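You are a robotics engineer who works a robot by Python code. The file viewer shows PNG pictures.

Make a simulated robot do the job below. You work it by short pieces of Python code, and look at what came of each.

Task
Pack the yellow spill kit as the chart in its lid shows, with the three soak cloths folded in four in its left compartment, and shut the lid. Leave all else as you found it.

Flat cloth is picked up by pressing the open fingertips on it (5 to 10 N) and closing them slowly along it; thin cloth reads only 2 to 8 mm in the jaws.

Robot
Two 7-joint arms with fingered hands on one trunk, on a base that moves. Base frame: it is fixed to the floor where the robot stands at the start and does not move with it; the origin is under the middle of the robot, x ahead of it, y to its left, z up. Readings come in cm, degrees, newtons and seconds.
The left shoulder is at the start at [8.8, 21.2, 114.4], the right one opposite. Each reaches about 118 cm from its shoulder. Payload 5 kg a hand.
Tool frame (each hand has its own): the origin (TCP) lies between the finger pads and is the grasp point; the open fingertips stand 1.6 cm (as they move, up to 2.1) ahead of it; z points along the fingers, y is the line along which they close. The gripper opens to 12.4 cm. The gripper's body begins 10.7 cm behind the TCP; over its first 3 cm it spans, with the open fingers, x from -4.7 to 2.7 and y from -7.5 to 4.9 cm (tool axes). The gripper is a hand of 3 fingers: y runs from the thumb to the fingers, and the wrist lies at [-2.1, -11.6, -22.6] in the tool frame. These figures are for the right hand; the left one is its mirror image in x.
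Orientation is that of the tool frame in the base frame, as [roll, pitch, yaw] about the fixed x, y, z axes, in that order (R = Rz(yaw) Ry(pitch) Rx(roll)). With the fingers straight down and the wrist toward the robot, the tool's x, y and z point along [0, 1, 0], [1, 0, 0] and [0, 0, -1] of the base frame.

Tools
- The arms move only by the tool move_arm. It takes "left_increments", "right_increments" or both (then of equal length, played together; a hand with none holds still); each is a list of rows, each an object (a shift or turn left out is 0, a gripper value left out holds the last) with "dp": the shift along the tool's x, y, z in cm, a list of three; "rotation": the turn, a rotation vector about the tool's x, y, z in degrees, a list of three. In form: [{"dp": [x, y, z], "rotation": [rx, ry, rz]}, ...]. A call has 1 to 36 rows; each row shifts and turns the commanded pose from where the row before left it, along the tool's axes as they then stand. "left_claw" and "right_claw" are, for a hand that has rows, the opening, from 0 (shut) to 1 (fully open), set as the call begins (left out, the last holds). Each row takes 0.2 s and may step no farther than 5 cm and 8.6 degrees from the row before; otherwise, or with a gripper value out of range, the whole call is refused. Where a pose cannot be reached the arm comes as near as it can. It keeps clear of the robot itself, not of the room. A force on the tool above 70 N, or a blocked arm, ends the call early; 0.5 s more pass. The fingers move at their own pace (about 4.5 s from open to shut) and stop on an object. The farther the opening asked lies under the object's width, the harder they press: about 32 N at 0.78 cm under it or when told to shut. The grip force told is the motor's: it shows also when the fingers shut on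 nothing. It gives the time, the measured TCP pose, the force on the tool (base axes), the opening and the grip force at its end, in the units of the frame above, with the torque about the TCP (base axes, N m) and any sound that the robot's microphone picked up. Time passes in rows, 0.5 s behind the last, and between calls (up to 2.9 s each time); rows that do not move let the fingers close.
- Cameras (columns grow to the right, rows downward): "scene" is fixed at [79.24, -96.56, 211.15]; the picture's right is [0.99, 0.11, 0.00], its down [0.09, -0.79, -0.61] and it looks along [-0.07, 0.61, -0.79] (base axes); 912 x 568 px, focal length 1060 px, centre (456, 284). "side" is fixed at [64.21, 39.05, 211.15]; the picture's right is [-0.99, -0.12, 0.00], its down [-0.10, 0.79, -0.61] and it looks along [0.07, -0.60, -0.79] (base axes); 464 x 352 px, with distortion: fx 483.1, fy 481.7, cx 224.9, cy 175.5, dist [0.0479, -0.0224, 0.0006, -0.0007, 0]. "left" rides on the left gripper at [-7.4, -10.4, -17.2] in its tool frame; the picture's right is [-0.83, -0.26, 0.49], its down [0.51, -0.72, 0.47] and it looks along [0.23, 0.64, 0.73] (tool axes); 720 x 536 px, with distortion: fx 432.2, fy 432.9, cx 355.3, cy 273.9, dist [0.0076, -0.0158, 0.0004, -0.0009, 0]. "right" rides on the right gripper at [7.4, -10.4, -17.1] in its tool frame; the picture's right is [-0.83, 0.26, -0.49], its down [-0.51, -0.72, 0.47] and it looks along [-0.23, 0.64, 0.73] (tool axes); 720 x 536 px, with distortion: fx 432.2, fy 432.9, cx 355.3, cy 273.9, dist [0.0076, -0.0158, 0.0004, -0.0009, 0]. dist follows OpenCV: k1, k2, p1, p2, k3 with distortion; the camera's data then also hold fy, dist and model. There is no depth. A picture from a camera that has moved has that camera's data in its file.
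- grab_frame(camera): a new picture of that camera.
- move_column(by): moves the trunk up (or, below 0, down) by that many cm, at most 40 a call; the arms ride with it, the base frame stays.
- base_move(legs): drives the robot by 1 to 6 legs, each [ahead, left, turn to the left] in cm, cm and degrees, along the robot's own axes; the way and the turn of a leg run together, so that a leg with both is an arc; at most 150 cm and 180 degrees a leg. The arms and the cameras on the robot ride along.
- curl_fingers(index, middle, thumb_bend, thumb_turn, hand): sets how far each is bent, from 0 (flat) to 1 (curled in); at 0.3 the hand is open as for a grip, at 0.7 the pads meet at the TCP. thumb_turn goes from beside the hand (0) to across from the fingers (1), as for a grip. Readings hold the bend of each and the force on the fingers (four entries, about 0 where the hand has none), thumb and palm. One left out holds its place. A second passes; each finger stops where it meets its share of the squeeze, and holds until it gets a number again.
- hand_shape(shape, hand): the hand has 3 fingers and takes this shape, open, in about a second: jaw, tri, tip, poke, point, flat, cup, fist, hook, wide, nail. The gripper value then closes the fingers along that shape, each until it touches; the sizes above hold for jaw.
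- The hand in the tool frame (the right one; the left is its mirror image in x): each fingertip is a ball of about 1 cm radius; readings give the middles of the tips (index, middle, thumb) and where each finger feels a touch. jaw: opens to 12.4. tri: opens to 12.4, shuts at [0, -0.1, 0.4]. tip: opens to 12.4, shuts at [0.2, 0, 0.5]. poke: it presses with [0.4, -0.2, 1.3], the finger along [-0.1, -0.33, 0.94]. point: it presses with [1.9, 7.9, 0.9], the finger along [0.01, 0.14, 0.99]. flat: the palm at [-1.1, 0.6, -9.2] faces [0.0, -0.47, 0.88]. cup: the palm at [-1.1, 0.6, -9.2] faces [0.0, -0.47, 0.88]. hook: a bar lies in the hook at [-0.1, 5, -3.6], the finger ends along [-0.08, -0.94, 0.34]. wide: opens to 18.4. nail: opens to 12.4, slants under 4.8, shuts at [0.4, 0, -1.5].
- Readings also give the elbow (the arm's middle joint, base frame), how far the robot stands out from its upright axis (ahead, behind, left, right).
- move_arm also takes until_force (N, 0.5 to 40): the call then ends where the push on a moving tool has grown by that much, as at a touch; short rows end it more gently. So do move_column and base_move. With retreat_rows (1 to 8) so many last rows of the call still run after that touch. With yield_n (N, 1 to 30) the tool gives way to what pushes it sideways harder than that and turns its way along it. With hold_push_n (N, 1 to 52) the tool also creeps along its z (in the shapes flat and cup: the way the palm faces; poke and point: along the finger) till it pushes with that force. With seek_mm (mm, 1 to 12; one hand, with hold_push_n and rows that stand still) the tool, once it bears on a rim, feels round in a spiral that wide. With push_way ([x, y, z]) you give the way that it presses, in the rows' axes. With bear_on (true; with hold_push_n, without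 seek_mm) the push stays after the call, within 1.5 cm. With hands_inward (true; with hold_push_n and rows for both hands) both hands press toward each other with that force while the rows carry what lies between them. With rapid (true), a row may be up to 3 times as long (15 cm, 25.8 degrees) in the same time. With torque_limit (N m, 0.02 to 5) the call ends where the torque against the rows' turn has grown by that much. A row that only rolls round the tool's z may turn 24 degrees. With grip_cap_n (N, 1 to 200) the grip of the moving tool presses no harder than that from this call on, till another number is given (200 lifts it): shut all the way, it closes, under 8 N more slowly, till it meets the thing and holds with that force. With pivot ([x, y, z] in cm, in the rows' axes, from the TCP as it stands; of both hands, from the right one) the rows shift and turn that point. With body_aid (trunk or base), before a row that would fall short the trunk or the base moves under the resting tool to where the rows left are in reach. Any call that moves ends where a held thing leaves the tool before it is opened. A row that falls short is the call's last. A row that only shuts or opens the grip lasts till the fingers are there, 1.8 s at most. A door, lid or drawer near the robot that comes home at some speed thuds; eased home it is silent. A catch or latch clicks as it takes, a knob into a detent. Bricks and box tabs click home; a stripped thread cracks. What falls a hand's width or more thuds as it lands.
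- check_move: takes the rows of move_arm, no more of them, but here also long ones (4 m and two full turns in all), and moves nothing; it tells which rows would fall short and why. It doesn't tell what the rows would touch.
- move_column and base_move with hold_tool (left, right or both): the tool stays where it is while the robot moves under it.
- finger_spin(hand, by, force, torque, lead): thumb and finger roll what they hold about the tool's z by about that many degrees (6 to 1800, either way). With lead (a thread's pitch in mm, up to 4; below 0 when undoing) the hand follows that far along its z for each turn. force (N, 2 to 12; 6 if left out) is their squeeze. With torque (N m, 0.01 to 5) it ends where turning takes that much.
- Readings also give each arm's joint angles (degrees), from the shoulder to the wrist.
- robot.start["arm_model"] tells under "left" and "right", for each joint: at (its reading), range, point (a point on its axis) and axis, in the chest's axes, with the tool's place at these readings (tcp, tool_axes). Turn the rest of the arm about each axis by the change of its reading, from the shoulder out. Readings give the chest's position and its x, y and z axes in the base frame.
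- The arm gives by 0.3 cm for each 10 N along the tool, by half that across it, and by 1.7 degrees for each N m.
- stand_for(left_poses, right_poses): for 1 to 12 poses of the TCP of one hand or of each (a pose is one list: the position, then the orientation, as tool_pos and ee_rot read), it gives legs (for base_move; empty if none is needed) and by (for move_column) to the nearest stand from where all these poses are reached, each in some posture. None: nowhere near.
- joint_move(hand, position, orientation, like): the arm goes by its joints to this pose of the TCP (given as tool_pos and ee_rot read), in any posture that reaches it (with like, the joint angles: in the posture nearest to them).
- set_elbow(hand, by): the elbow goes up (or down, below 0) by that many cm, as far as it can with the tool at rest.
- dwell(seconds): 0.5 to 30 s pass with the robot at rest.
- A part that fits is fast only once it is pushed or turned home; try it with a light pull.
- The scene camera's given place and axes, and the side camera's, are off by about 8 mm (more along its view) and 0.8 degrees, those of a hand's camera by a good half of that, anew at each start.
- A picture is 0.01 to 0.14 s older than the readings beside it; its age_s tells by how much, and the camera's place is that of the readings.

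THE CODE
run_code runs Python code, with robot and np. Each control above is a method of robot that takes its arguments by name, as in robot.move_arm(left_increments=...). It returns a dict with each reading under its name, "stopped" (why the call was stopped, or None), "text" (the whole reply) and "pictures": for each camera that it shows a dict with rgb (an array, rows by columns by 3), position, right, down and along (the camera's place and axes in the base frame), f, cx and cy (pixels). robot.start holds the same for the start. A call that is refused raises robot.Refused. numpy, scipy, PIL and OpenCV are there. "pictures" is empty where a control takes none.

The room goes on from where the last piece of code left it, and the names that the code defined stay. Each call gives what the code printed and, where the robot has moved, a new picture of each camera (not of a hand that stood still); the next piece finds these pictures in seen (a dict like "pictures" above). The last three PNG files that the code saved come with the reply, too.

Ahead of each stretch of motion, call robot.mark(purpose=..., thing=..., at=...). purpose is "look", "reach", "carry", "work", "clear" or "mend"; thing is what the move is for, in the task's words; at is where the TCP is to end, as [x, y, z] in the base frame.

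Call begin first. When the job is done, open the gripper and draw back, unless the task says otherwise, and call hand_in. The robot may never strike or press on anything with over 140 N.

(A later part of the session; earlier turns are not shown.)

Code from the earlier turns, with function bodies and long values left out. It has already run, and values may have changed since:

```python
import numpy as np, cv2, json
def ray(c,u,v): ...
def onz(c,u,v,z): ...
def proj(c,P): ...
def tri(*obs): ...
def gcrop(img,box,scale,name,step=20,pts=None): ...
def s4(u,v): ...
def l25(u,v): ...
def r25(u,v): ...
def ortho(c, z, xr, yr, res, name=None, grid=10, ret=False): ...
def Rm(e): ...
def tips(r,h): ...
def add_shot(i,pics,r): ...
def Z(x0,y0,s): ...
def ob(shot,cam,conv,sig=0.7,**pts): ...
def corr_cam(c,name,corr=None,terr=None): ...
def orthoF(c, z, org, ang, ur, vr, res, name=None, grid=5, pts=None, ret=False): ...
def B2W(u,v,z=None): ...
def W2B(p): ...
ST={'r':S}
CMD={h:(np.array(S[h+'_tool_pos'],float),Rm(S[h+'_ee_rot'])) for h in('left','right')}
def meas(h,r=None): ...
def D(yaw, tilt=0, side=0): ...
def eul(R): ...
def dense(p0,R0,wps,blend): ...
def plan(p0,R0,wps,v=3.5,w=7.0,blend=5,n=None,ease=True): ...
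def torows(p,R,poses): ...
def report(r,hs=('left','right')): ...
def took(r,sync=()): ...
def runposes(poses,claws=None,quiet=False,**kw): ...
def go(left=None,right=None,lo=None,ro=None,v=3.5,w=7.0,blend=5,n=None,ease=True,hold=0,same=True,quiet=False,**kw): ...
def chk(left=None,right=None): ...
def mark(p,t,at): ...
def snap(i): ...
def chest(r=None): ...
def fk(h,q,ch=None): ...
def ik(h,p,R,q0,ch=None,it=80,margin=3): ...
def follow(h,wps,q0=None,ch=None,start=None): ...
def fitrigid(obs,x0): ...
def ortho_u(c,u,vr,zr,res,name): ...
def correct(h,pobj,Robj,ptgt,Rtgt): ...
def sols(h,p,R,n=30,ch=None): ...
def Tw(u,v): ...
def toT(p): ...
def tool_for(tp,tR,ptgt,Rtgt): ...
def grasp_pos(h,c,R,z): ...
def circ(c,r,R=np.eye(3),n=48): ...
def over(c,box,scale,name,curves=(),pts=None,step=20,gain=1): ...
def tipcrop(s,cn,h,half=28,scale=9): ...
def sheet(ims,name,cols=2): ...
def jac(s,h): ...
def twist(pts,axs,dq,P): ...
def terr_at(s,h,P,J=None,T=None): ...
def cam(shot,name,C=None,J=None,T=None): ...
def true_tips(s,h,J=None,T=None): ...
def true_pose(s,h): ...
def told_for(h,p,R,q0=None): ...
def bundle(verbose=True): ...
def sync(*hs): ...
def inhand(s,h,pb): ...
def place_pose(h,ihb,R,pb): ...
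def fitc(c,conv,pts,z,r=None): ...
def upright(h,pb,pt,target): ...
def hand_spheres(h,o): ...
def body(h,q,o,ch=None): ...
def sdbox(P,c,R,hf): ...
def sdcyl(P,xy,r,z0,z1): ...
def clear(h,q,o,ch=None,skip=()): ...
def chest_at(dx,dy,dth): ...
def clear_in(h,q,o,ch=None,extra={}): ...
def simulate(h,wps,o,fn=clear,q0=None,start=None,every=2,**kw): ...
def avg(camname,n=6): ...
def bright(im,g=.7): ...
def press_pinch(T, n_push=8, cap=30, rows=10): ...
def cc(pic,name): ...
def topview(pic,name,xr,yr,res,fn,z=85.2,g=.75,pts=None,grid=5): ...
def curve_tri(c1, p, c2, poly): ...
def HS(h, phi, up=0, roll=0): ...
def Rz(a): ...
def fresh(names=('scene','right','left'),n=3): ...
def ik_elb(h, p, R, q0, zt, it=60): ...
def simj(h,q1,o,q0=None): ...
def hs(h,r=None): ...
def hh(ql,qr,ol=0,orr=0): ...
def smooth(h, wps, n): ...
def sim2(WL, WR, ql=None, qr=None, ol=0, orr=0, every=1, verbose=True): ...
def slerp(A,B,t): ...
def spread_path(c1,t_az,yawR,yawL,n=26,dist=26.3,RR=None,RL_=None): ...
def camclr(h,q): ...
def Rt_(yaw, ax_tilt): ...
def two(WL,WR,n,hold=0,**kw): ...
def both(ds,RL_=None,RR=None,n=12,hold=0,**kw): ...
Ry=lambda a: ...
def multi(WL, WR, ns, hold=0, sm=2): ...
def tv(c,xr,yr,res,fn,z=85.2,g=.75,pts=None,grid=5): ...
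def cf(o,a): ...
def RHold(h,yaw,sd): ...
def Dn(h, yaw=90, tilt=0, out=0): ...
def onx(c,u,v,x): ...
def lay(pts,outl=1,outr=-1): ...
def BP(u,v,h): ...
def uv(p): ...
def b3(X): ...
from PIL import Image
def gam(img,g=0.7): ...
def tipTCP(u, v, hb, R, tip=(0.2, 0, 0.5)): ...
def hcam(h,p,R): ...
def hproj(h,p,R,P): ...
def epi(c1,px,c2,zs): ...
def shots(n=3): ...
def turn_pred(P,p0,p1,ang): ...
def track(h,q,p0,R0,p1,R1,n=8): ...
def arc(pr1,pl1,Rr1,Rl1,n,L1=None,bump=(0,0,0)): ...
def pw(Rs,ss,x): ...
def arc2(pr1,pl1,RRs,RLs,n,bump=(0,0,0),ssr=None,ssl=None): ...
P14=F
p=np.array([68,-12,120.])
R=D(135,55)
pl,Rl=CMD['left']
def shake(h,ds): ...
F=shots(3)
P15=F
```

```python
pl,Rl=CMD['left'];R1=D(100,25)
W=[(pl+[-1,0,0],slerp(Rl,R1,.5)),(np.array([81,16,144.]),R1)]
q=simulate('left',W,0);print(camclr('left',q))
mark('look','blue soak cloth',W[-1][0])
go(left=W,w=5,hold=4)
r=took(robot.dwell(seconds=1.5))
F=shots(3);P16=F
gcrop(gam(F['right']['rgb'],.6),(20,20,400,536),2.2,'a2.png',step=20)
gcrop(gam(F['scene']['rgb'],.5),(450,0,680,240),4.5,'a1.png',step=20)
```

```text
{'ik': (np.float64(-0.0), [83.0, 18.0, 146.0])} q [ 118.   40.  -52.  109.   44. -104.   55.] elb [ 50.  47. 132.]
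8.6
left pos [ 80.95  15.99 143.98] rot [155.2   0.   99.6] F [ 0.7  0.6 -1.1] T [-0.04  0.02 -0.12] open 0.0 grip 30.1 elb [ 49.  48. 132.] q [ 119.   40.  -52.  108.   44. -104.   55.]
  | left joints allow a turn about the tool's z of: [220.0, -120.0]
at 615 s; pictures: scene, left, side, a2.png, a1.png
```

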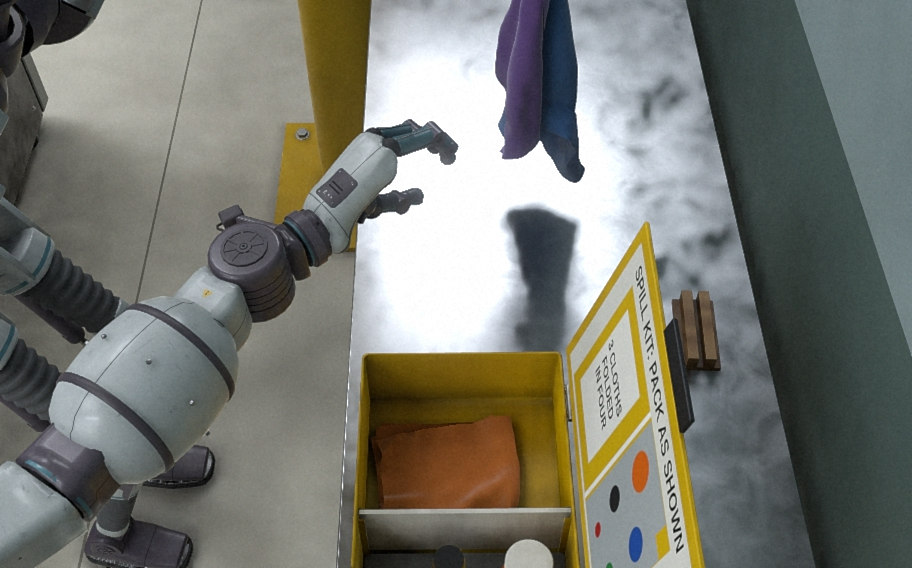

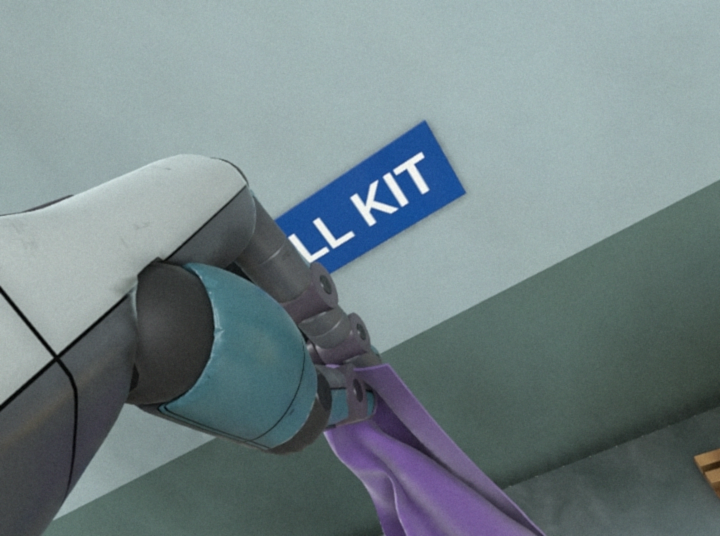

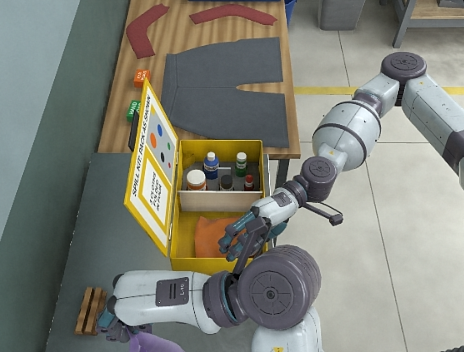

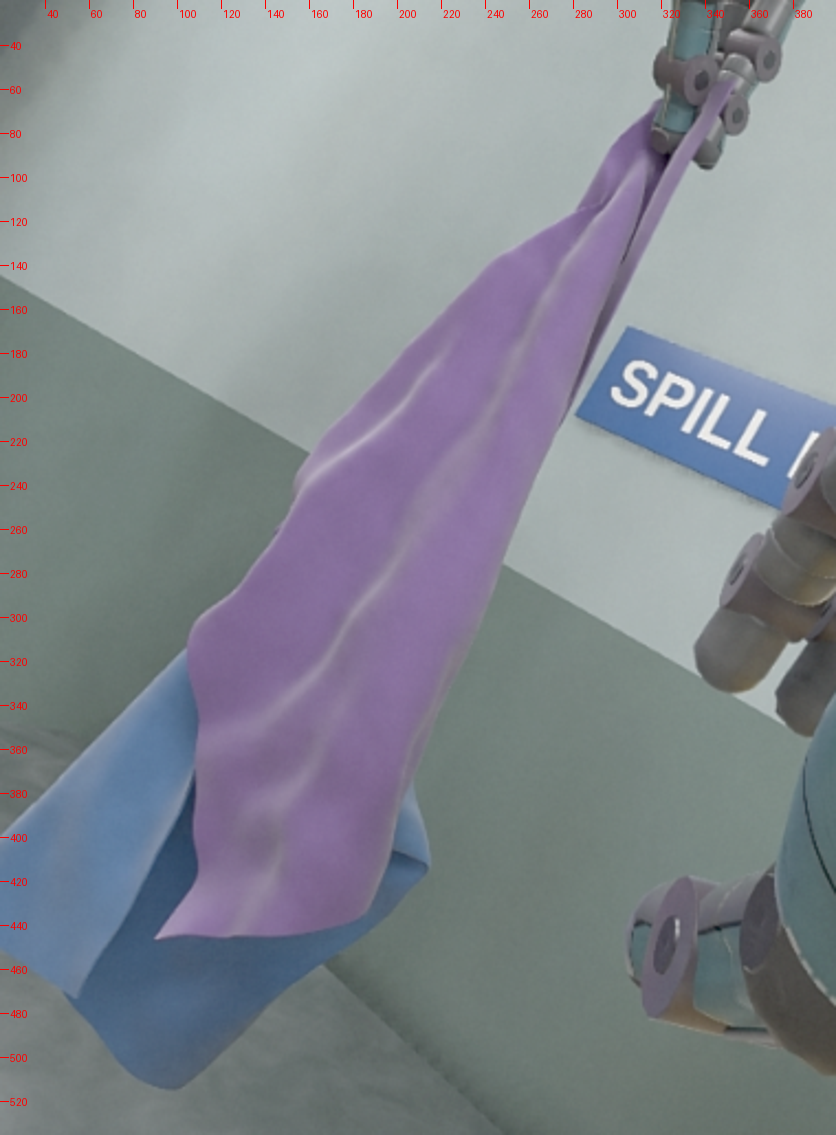

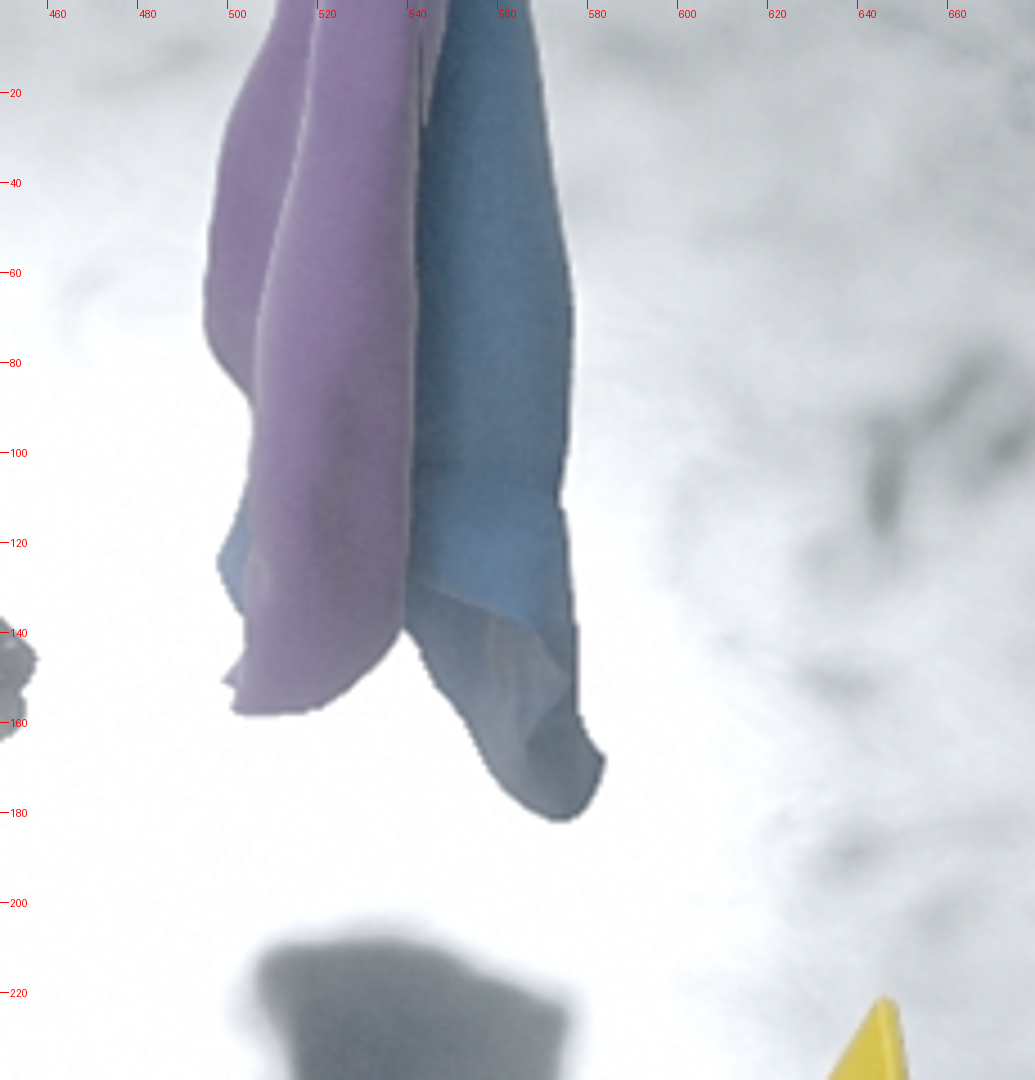

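```python
S=P16['scene'];Rc=P16['right']
print('blue low',tri((S,574,182),(Rc,97,515)),tri((S,584,168),(Rc,97,515)))
print('blue c',tri((S,576,152),(Rc,214,413)),tri((S,584,168),(Rc,214,413)),tri((S,574,182),(Rc,214,413)))
print('purple c',tri((S,499,151),(Rc,90,446)),tri((S,502,158),(Rc,90,446)),tri((S,502,158),(Rc,170,443)))
print('purple side',tri((S,495,72),(Rc,106,305)),tri((S,544,27),(Rc,155,240)))
Image.fromarray(gam(Rc['rgb'],.6)[280:536,0:260]).resize((1040,1024),Image.BICUBIC).save('a2.png')
gcrop(gam(S['rgb'],.45),(480,90,600,200),9,'a1.png',step=10)
for px in [(97,515),(55,473),(214,413),(0,420)]: print(px,[(z,onz(Rc,*px,z).round(0).tolist(),np.round(proj(S,onz(Rc,*px,z)),0).tolist()) for z in (104,100,96,92,88)])
```

```text
blue low (array([87.4 , 18.27, 89.26]), [0.08, 0.08]) (array([89.04, 20.74, 88.51]), [0.96, 0.96])
blue c (array([ 86.19,   9.41, 105.98]), [1.01, 1.01]) (array([ 87.13,   9.  , 104.99]), [2.22, 2.22]) (array([ 85.57,   7.01, 105.21]), [3.0, 3.0])
purple c (array([ 75.64,  11.47, 101.85]), [0.13, 0.13]) (array([ 75.97,  11.31, 101.37]), [0.67, 0.67]) (array([ 76.39,   5.07, 106.52]), [0.22, 0.22])
purple side (array([ 74.14,  17.18, 111.89]), [0.44, 0.44]) (array([ 79.48,  21.75, 117.96]), [1.89, 1.89])
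(97, 515) [(104, [70.0, 1.0, 104.0], [[449.0, 191.0]]), (100, [74.0, 6.0, 100.0], [[487.0, 188.0]]), (96, [79.0, 10.0, 96.0], [[521.0, 185.0]]), (92, [84.0, 15.0, 92.0], [[554.0, 183.0]]), (88, [89.0, 20.0, 88.0], [[584.0, 180.0]])]
(55, 473) [(104, [69.0, 5.0, 104.0], [[447.0, 168.0]]), (100, [73.0, 11.0, 100.0], [[483.0, 161.0]]), (96, [78.0, 17.0, 96.0], [[516.0, 154.0]]), (92, [83.0, 22.0, 92.0], [[547.0, 148.0]]), (88, [87.0, 28.0, 88.0], [[575.0, 143.0]])]
(214, 413) [(104, [93.0, 16.0, 104.0], [[620.0, 128.0]]), (100, [103.0, 24.0, 100.0], [[686.0, 114.0]]), (96, [113.0, 32.0, 96.0], [[745.0, 101.0]]), (92, [124.0, 40.0, 92.0], [[800.0, 90.0]]), (88, [134.0, 48.0, 88.0], [[850.0, 79.0]])]
(0, 420) [(104, [68.0, 11.0, 104.0], [[442.0, 137.0]]), (100, [72.0, 18.0, 100.0], [[477.0, 124.0]]), (96, [76.0, 26.0, 96.0], [[508.0, 113.0]]), (92, [81.0, 33.0, 92.0], [[536.0, 102.0]]), (88, [85.0, 40.0, 88.0], [[563.0, 93.0]])]
at 615 s; pictures: a2.png, a1.png
```

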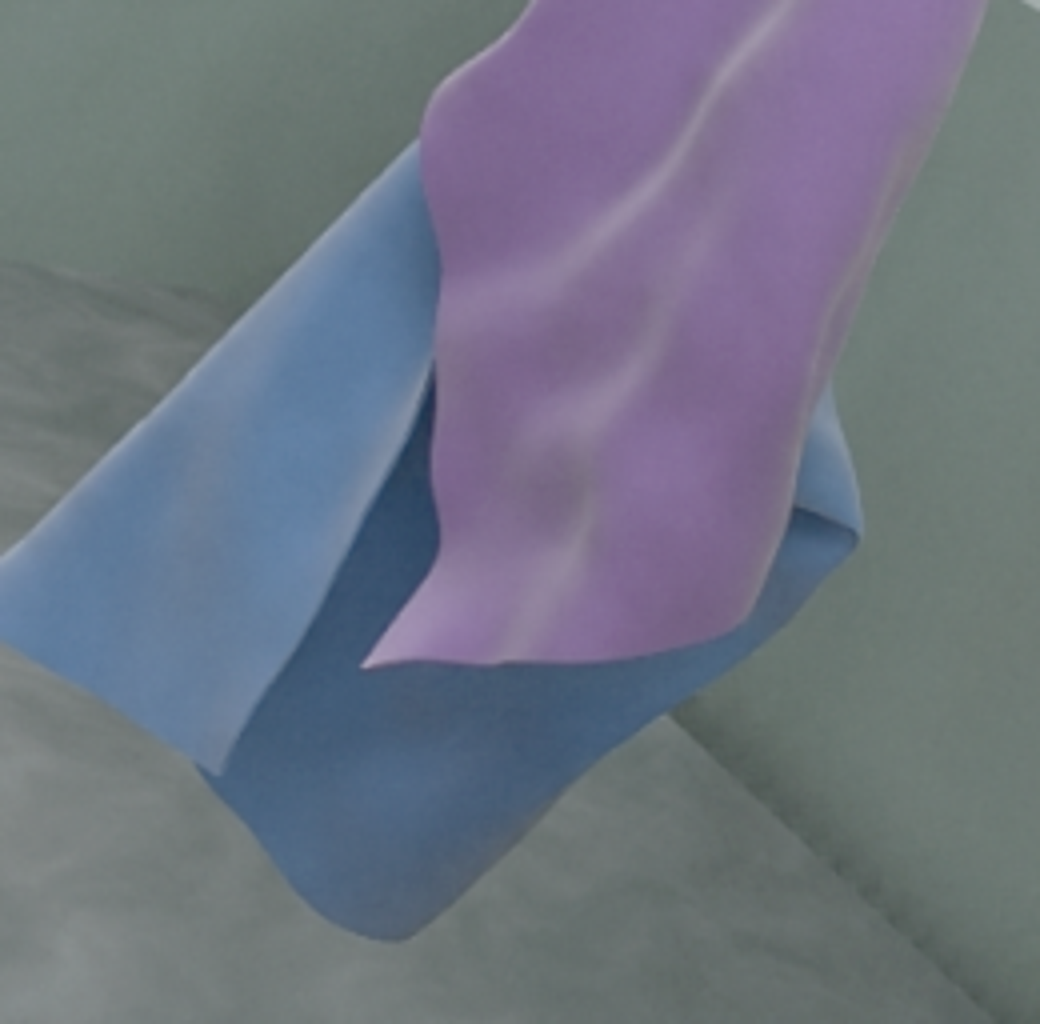

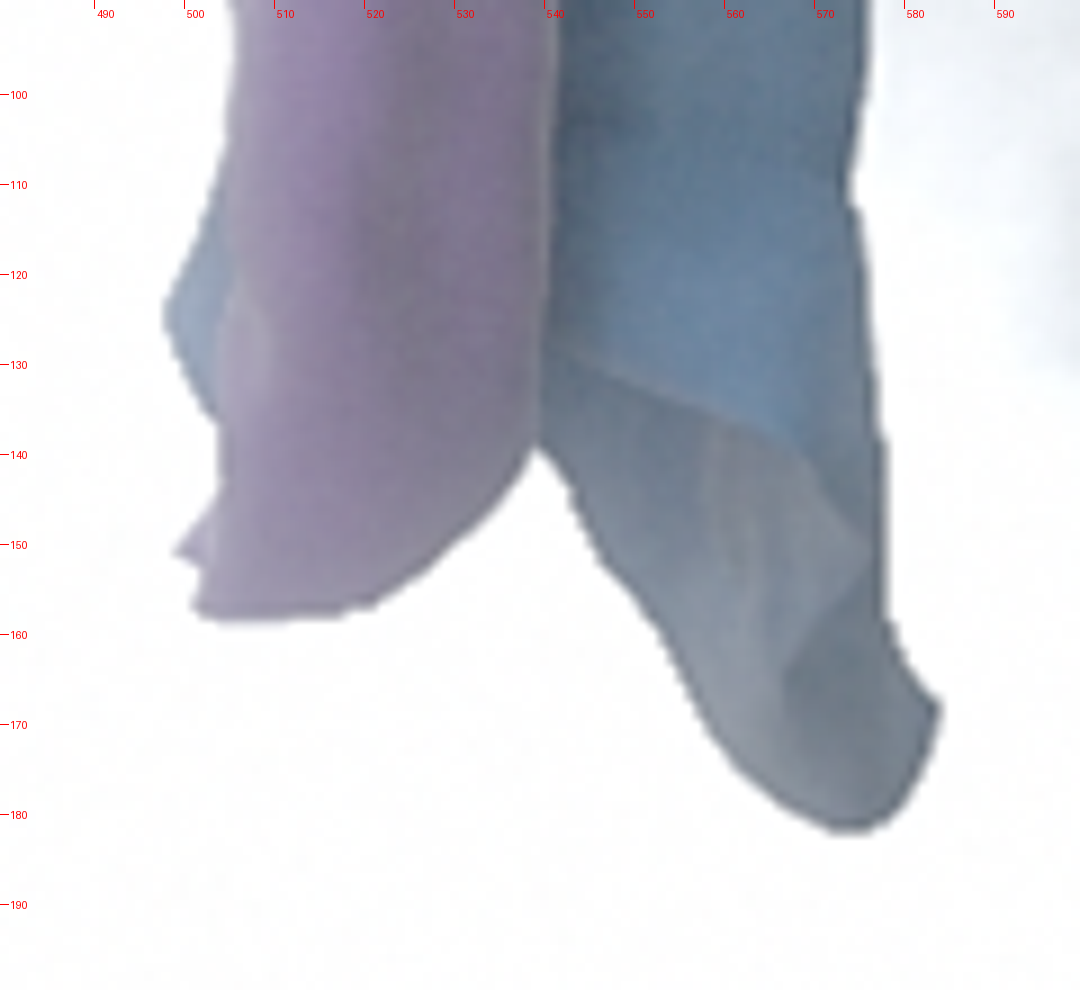

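```python
sS=[(499,151),(502,153),(501,157),(505,158.5),(519,157),(530,150),(539,139)]
for px in [(90,446),(105,444),(125,444),(150,445),(170,441),(186,434)]: print('short',px,curve_tri(Rc,px,S,sS))
lS=[(499,151),(504,143),(504,125),(506,100),(505,88),(497,78),(495,60),(497,35)]
for px in [(100,430),(110,410),(109,380),(110,350),(105,315),(125,288),(150,250)]: print('long',px,curve_tri(Rc,px,S,lS))
rS=[(539,139),(541,100),(542,60)]
for px in [(190,420),(200,385),(220,335)]: print('rsil',px,curve_tri(Rc,px,S,rS))
```

```text
short (90, 446) (array([81.24, 18.04, 97.92]), 0.0)
short (105, 444) (array([80.97, 16.05, 99.4 ]), 0.01)
short (125, 444) (array([ 76.17,   8.79, 103.87]), 0.0)
short (150, 445) (array([ 76.63,   6.8 , 105.03]), 0.0)
short (170, 441) (array([ 78.45,   6.79, 105.43]), 0.01)
short (186, 434) (array([ 76.96,   4.42, 107.47]), 0.0)
long (100, 430) (array([ 76.29,  12.35, 102.99]), 0.02)
long (110, 410) (array([ 76.21,  12.49, 104.81]), 0.02)
long (109, 380) (array([ 76.16,  14.57, 106.56]), 0.01)
long (110, 350) (array([ 75.98,  16.41, 108.6 ]), 0.01)
long (105, 315) (array([ 74.51,  17.66, 111.22]), 0.0)
long (125, 288) (array([ 74.31,  16.95, 114.25]), 0.03)
long (150, 250) (array([ 74.39,  16.88, 118.27]), 0.09)
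rsil (190, 420) (array([ 81.3 ,   8.81, 106.74]), 0.36)
rsil (200, 385) (array([ 81.12,   9.43, 109.58]), 0.0)
rsil (220, 335) (array([ 80.96,  10.34, 114.42]), 0.01)
at 615 s; pictures: none, as the robot has not moved
```

```python
print(tri((P14['right'],44,50),(P15['right'],122,305)))
print(tri((P14['right'],238,25),(P15['right'],275,277)),tri((P14['scene'],613,27),(P15['right'],275,277)))
F=shots(5);P16=F
gcrop(gam(F['right']['rgb'],.6),(130,40,380,300),4,'a2.png',step=20)
gcrop(gam(F['left']['rgb'],.6),(300,330,580,536),4,'a1.png',step=20)
gcrop(gam(F['scene']['rgb'],.4),(480,0,600,100),9,'a3.png',step=10)
```

```text
(array([ 81.85,  26.67, 110.52]), [0.1, 0.1])
(array([ 88.95,  14.81, 122.  ]), [0.03, 0.03]) (array([ 89.57,  15.33, 121.99]), [0.04, 0.04])
at 621 s; pictures: a2.png, a1.png, a3.png
```

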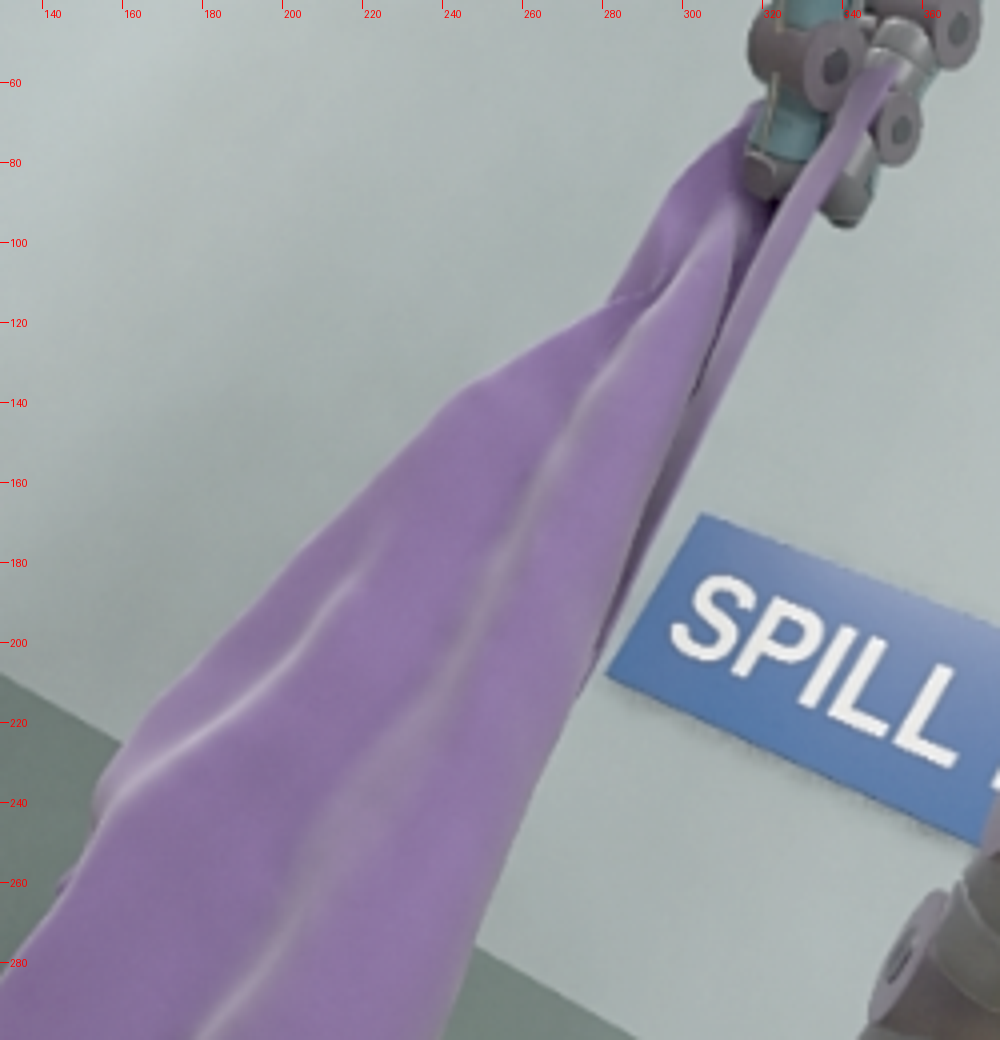

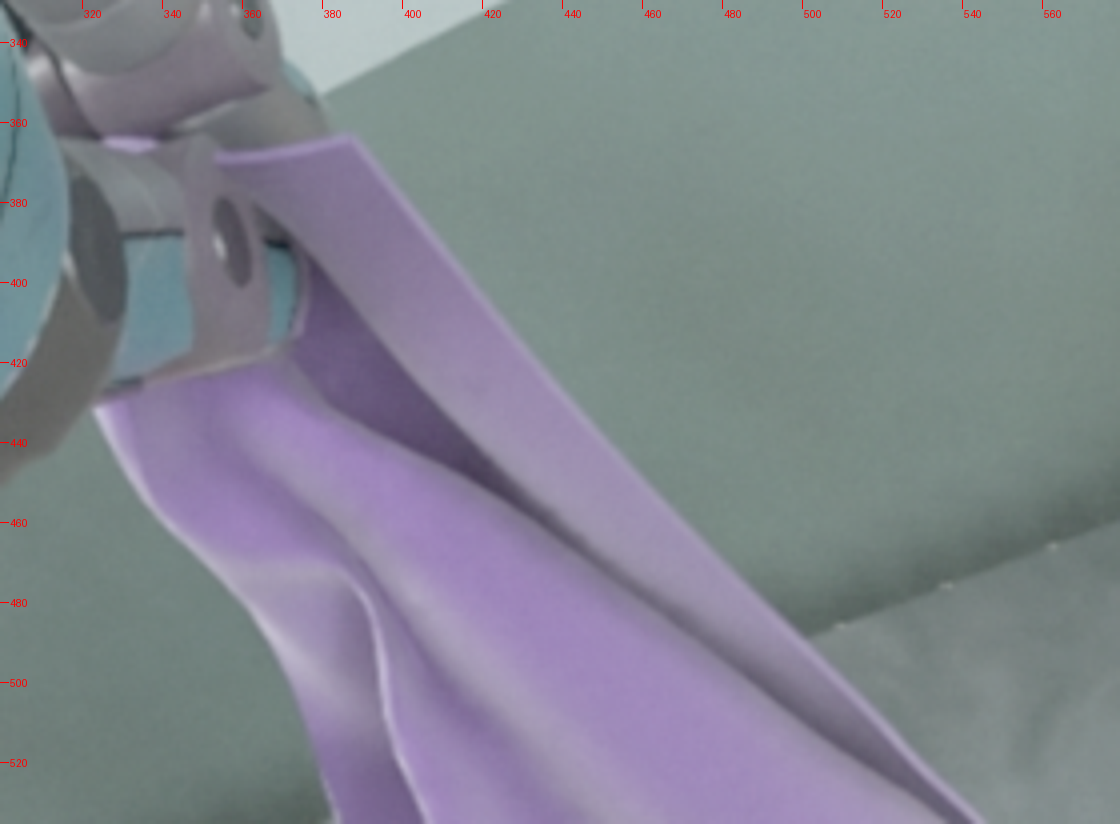

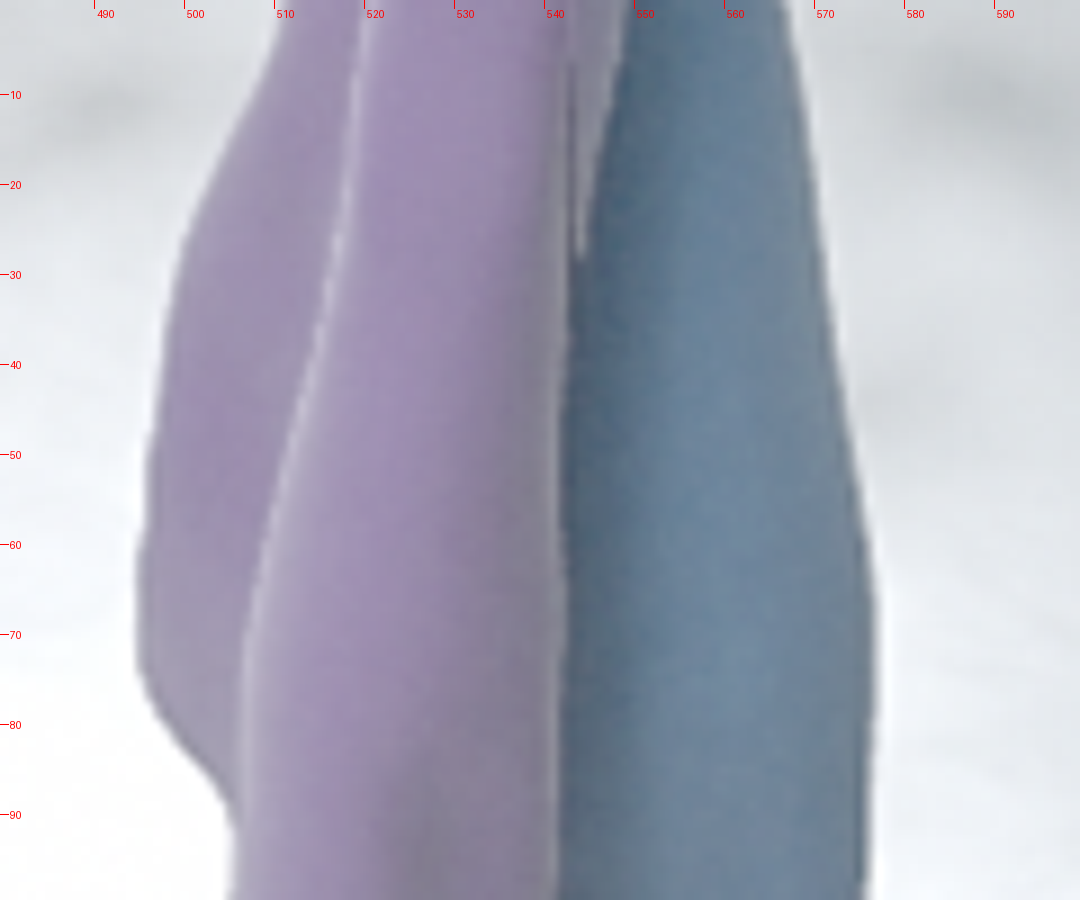

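```python
F=shots(3)
from PIL import Image
print(F.keys())
for k in F: print(k, F[k]['rgb'].shape)
Image.fromarray(F['scene']['rgb']).save('s.png')
Image.fromarray(F['right']['rgb']).save('r.png')
Image.fromarray(F['side']['rgb']).resize((928,704)).save('d.png')
```

```text
dict_keys(['scene', 'left', 'right', 'side'])
scene (568, 912, 3)
left (536, 720, 3)
right (536, 720, 3)
side (352, 464, 3)
at 622 s; pictures: s.png, r.png, d.png
```

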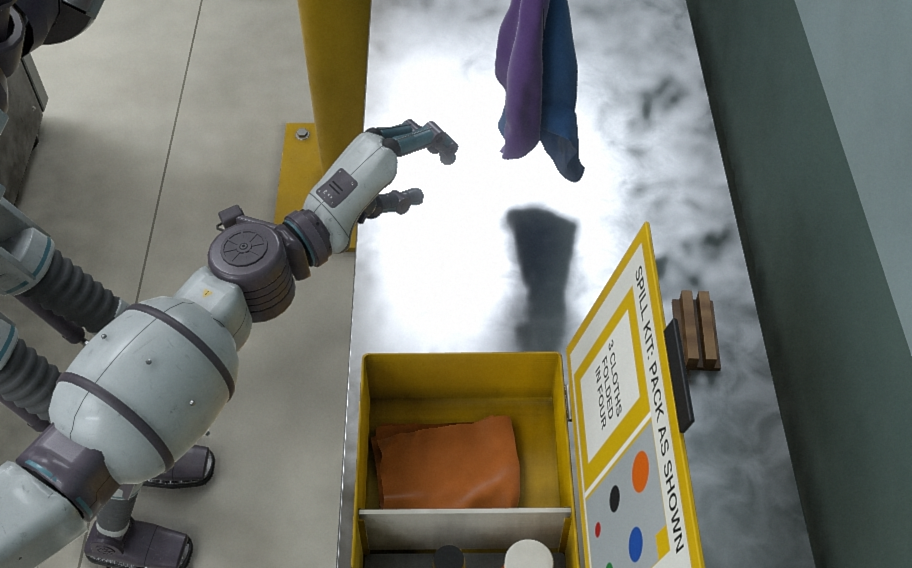

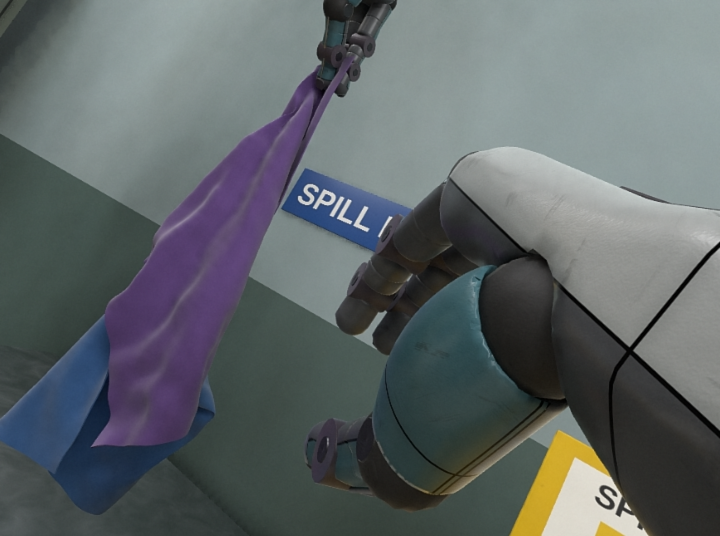

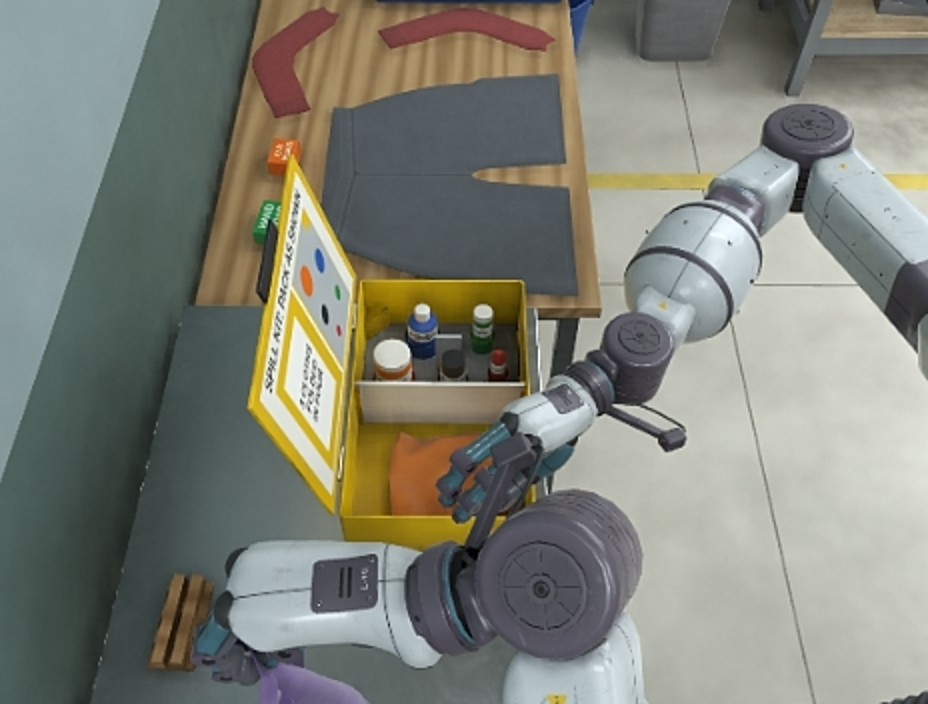

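```python
gcrop(gam(F['scene']['rgb'],.7),(470,0,610,200),5,'s.png',20)
gcrop(gam(F['right']['rgb'],.6),(0,40,380,536),2,'r.png',40)
Image.fromarray(gam(F['left']['rgb'],.7)).save('l.png')
```

```text
at 622 s; pictures: s.png, r.png, l.png
```

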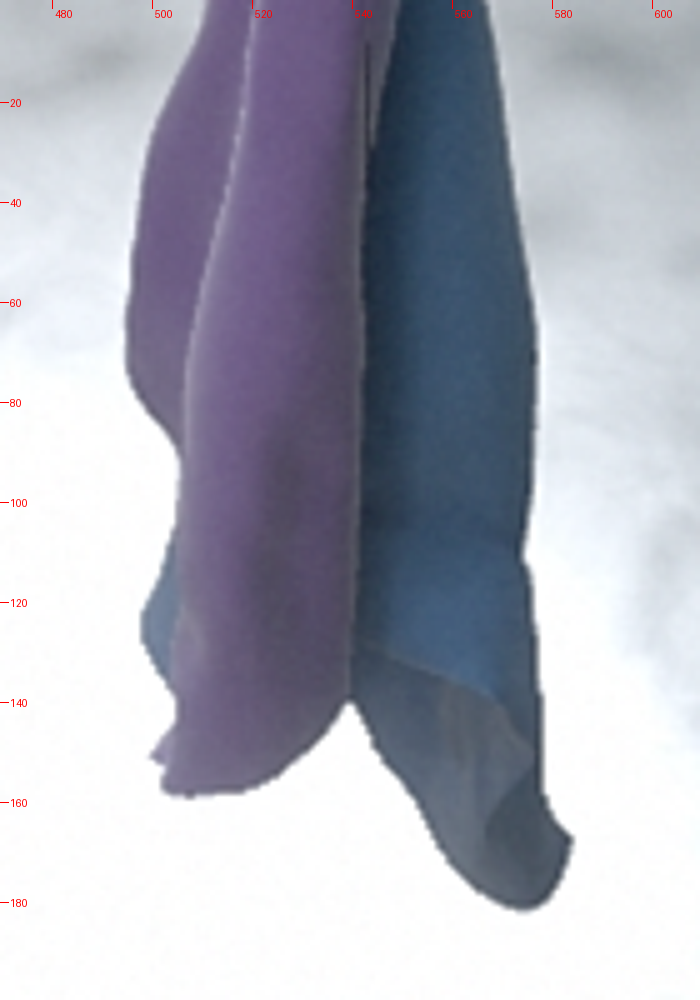

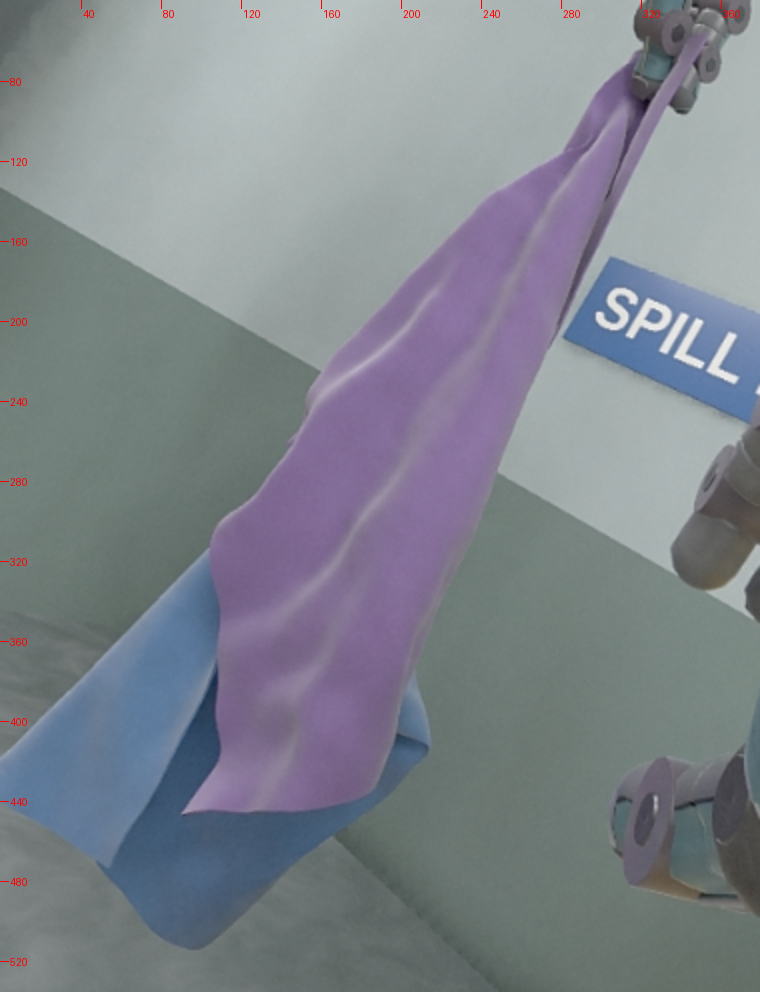

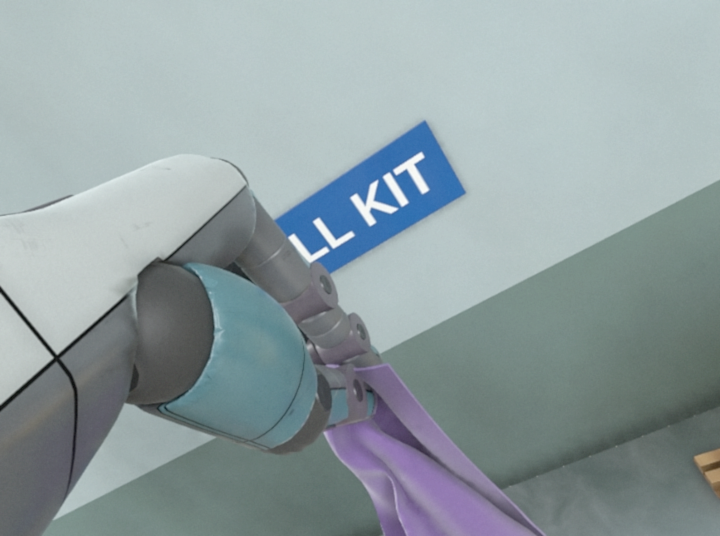

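```python
print(robot.start['arm_model']['left']['range']);print(robot.start['arm_model']['right']['range'])
print(CMD['left'][0],CMD['right'][0])
for dz,tl in((10,25),(14,25),(14,40)):
    q=simulate('left',[(np.array([81,16,144.+dz]),D(100,tl))],0);print(camclr('left',q))
for up in(10,20,30):
  for zz in(114,118):
    R=HS('right',90,up);g=np.array([76.1,11.8,zz+1.])
    q=simulate('right',[(g-R[:,2]*10,R),(g,R)],4.5);print(up,zz,camclr('right',q))
```

```text
[[-66.0, 170.0], [-23.0, 147.0], [-147.0, 147.0], [2.0, 144.0], [-164.0, 164.0], [-115.0, 115.0], [-172.0, 172.0]]
[[-66.0, 170.0], [-23.0, 147.0], [-147.0, 147.0], [2.0, 144.0], [-164.0, 164.0], [-115.0, 115.0], [-172.0, 172.0]]
[ 81.  16. 144.] [ 67.76 -10.64 119.37]
{'ik': (np.float64(-0.0), [81.0, 16.0, 146.0])} q [ 128.   35.  -51.   98.   47. -106.   50.] elb [ 50.  44. 138.]
8.1
{'ik': (np.float64(-0.0), [81.0, 16.0, 145.0])} q [ 131.   33.  -51.   93.   47. -107.   47.] elb [ 50.  43. 141.]
7.9
{'ik': (np.float64(-0.0), [81.0, 16.0, 145.0])} q [128.  37. -52. 104.  37. -99.  51.] elb [ 49.  46. 138.]
8.6
{'box': (2.7, [76.0, 12.0, 115.0]), 'ik': (np.float64(-0.0), [68.0, -10.0, 119.0])} q [ 68.  32. -55. 111.  12. -13. 138.] elb [ 41. -46.  98.]
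10 114 9.1
{'box': (5.1, [76.0, 12.0, 119.0]), 'ik': (np.float64(-0.0), [68.0, -10.0, 119.0])} q [ 72.  33. -55. 113.  15. -16. 138.] elb [ 43. -47. 100.]
10 118 9.3
{'box': (-0.6, [76.0, 9.0, 114.0]), 'ik': (np.float64(-0.0), [68.0, -10.0, 119.0])} q [ 59.  26. -47. 109.   8.  -6. 139.] elb [ 38. -42.  92.]
20 114 8.7
{'box': (1.8, [76.0, 6.0, 117.0]), 'ik': (np.float64(-0.0), [68.0, -10.0, 119.0])} q [ 63.  27. -47. 111.  10. -10. 139.] elb [ 40. -42.  94.]
20 118 8.9
{'box': (-3.2, [75.0, 2.0, 111.0]), 'table': (4.4, [76.0, 3.0, 111.0]), 'ik': (np.float64(-0.0), [68.0, -10.0, 119.0])} q [ 53.  19. -41. 106.   6.   1. 139.] elb [ 35. -37.  88.]
30 114 8.2
{'box': (-1.1, [76.0, 6.0, 116.0]), 'ik': (np.float64(-0.0), [68.0, -10.0, 119.0])} q [ 56.  19. -41. 108.   7.  -3. 139.] elb [ 37. -37.  89.]
30 118 8.5
at 622 s; pictures: none, as the robot has not moved
```

```python
for dz,tl in((18,25),(18,40)):
    q=simulate('left',[(np.array([81,16,144.+dz]),D(100,tl))],0);print(camclr('left',q))
for phi,up,ro_ in((90,15,-180),(80,15,-180),(80,15,-165),(90,15,0),(80,15,0)):
    R=HS('right',phi,up,ro_);g=np.array([76.1,11.8,123.])
    Rm_=HS('right',70,0,ro_/2 if ro_ else -20)
    q=simulate('right',[(np.array([70,-6,120.]),Rm_),(g-R[:,2]*10,R),(g,R)],4.5);print(phi,up,ro_,camclr('right',q), (g+R@[7.4,-10.4,-17.1]).round(0))
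    print(hproj('right',g-R[:,2]*10,R,[[75.6,11.5,119.8],[76.6,6.8,123],[81,9,124.7],[76,16.4,126.6]]))
```

```text
{'ik': (np.float64(-0.0), [81.0, 16.0, 145.0])} q [ 135.   31.  -51.   88.   47. -107.   44.] elb [ 50.  41. 144.]
7.7
{'ik': (np.float64(-0.0), [81.0, 16.0, 145.0])} q [131.  35. -52. 100.  38. -99.  48.] elb [ 49.  44. 141.]
8.4
{'lid': (-1.0, [76.0, 5.0, 121.0]), 'box': (-3.5, [73.0, -2.0, 120.0]), 'ik': (np.float64(-0.0), [68.0, -10.0, 119.0])} q [ 75.   1. -19.  74. -53.  98.  25.] elb [ 50. -23.  99.]
90 15 -180 4.9 [ 86.  -3. 111.]
[[255. 380.]
 [335. 411.]
 [307. 504.]
 [287. 441.]]
{'lid': (3.8, [75.0, 6.0, 121.0]), 'box': (-2.4, [72.0, -2.0, 120.0]), 'ik': (np.float64(-0.0), [68.0, -10.0, 119.0])} q [ 71.   4. -19.  83. -57.  87.  26.] elb [ 48. -26.  96.]
80 15 -180 5.4 [ 84.  -4. 111.]
[[255. 381.]
 [329. 425.]
 [295. 511.]
 [291. 431.]]
{'lid': (2.7, [75.0, 6.0, 121.0]), 'box': (-3.3, [73.0, -1.0, 120.0]), 'ik': (np.float64(-0.0), [68.0, -10.0, 119.0])} q [ 69.   2. -17.  81. -52.  85.  36.] elb [ 47. -24.  95.]
80 15 -165 4.5 [ 82.  -3. 109.]
[[250. 392.]
 [335. 421.]
 [319. 506.]
 [291. 423.]]
{'ik': (np.float64(-0.0), [68.0, -10.0, 119.0])} q [ 74.  32. -56. 114.   3. -16. 154.] elb [ 44. -46. 101.]
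90 15 0 9.1 [ 66.  -7. 126.]
[[331. 436.]
 [302. 375.]
 [295. 322.]
 [232. 418.]]
{'box': (5.8, [76.0, 12.0, 123.0]), 'ik': (np.float64(-0.0), [68.0, -10.0, 119.0])} q [ 68.  28. -50. 118.  -5. -28. 152.] elb [ 43. -43.  97.]
80 15 0 9.5 [ 63.  -5. 126.]
[[332. 435.]
 [307. 363.]
 [295. 324.]
 [227. 428.]]
at 622 s; pictures: none, as the robot has not moved
```

```python
R=HS('right',86,14);g=np.array([76.1,11.6,122.8]);pre=g-R[:,2]*10.5
A,B=two([(np.array([81,16,162.]),D(100,25))],[(pre,R)],16,hold=5)
sim2(A,B,ol=0,orr=5,every=5)
mark('reach','purple soak cloth',g)
r=runposes({'left':A,'right':B},{'right':5/12.4})
F=shots(2)
gcrop(gam(F['right']['rgb'],.6),(100,150,560,536),2,'r.png',40)
```

```text
0 L [ 81.  16. 144.] [ 119.   40.  -52.  108.   44. -104.   55.] [ 50.  47. 132.] R [ 68. -10. 119.] [ 94.  72. -74. 136. -10. -18.  94.] [ 29. -68. 121.] hh 30.3
5 L [ 81.  16. 149.] [ 124.   37.  -51.  103.   46. -105.   52.] [ 50.  46. 135.] R [ 70.  -7. 120.] [ 84.  65. -65. 130.  -5. -14. 113.] [ 32. -65. 116.] hh 32.7
10 L [ 81.  16. 158.] [ 132.   33.  -51.   93.   47. -107.   47.] [ 50.  43. 141.] R [ 74.  -1. 120.] [ 70.  49. -51. 121.   6. -12. 136.] [ 36. -58. 105.] hh 37.6
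15 L [ 81.  16. 162.] [ 135.   31.  -51.   88.   47. -107.   44.] [ 50.  41. 144.] R [ 75.   1. 120.] [ 65.  42. -47. 118.  12. -12. 144.] [ 37. -53. 100.] hh 40.6
20 L [ 81.  16. 162.] [ 135.   31.  -51.   88.   47. -107.   44.] [ 50.  41. 144.] R [ 75.   1. 120.] [ 65.  42. -47. 118.  12. -12. 144.] [ 37. -53. 100.] hh 40.6
{'Rbox': (7.5, 15), 'ikL': (-0.0, 0), 'ikR': (-0.0, 0)}
Traceback (most recent call last):
  File "code261", line 5, in <module>
    r=runposes({'left':A,'right':B},{'right':5/12.4})
  File "code11", line 72, in runposes
    r=robot.move_arm(**args); ST['r']=r
Refused: row 7 steps farther than a row can; nothing moved
at 622 s; pictures: scene, side
```

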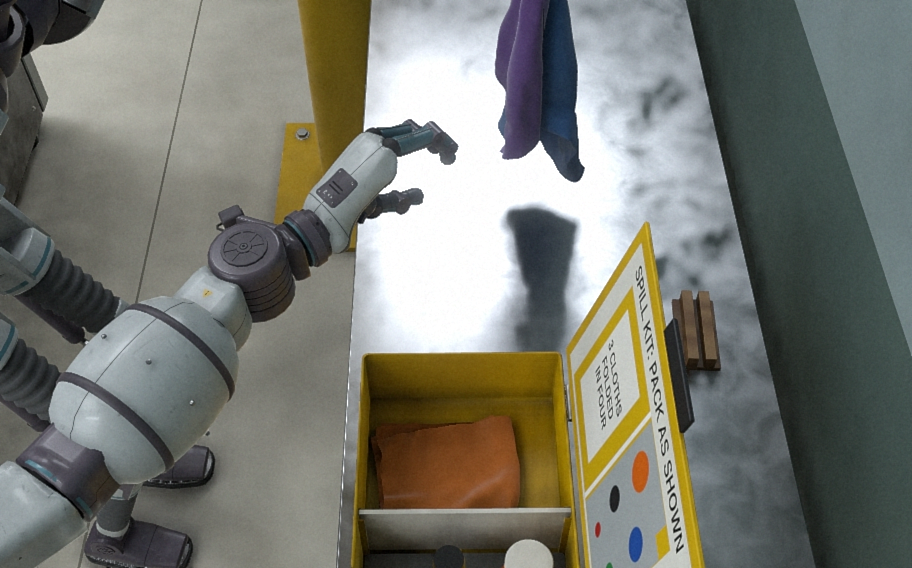

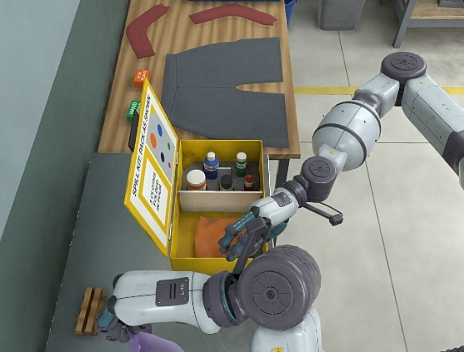

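```python
A,B=two([(np.array([81,16,162.]),D(100,25))],[(pre,R)],22,hold=5)
r=runposes({'left':A,'right':B},{'right':5/12.4})
F=shots(2)
gcrop(gam(F['right']['rgb'],.6),(100,150,560,536),2,'r.png',40)
```

```text
left pos [ 81.08  16.09 161.9 ] rot [155.1   0.   99.6] F [ 0.9  0.7 -1.5] T [-0.07 -0.03 -0.13] open 0.0 grip 29.8 elb [ 50.  41. 144.] q [ 134.   31.  -50.   88.   47. -107.   44.]
right pos [ 75.5    1.38 120.17] rot [  0.  -76.  -94.3] F [-3.9 -1.2  0.7] T [-0.18  0.31 -0.43] open 4.82 grip 0.0 elb [ 37. -53.  99.] q [ 64.  41. -46. 118.  12. -12. 144.]
  | left joints allow a turn about the tool's z of: [120.0, -70.0] | right joints allow a turn about the tool's z of: [170.0, -360.0]
at 627 s; pictures: scene, right, left, side, r.png
```

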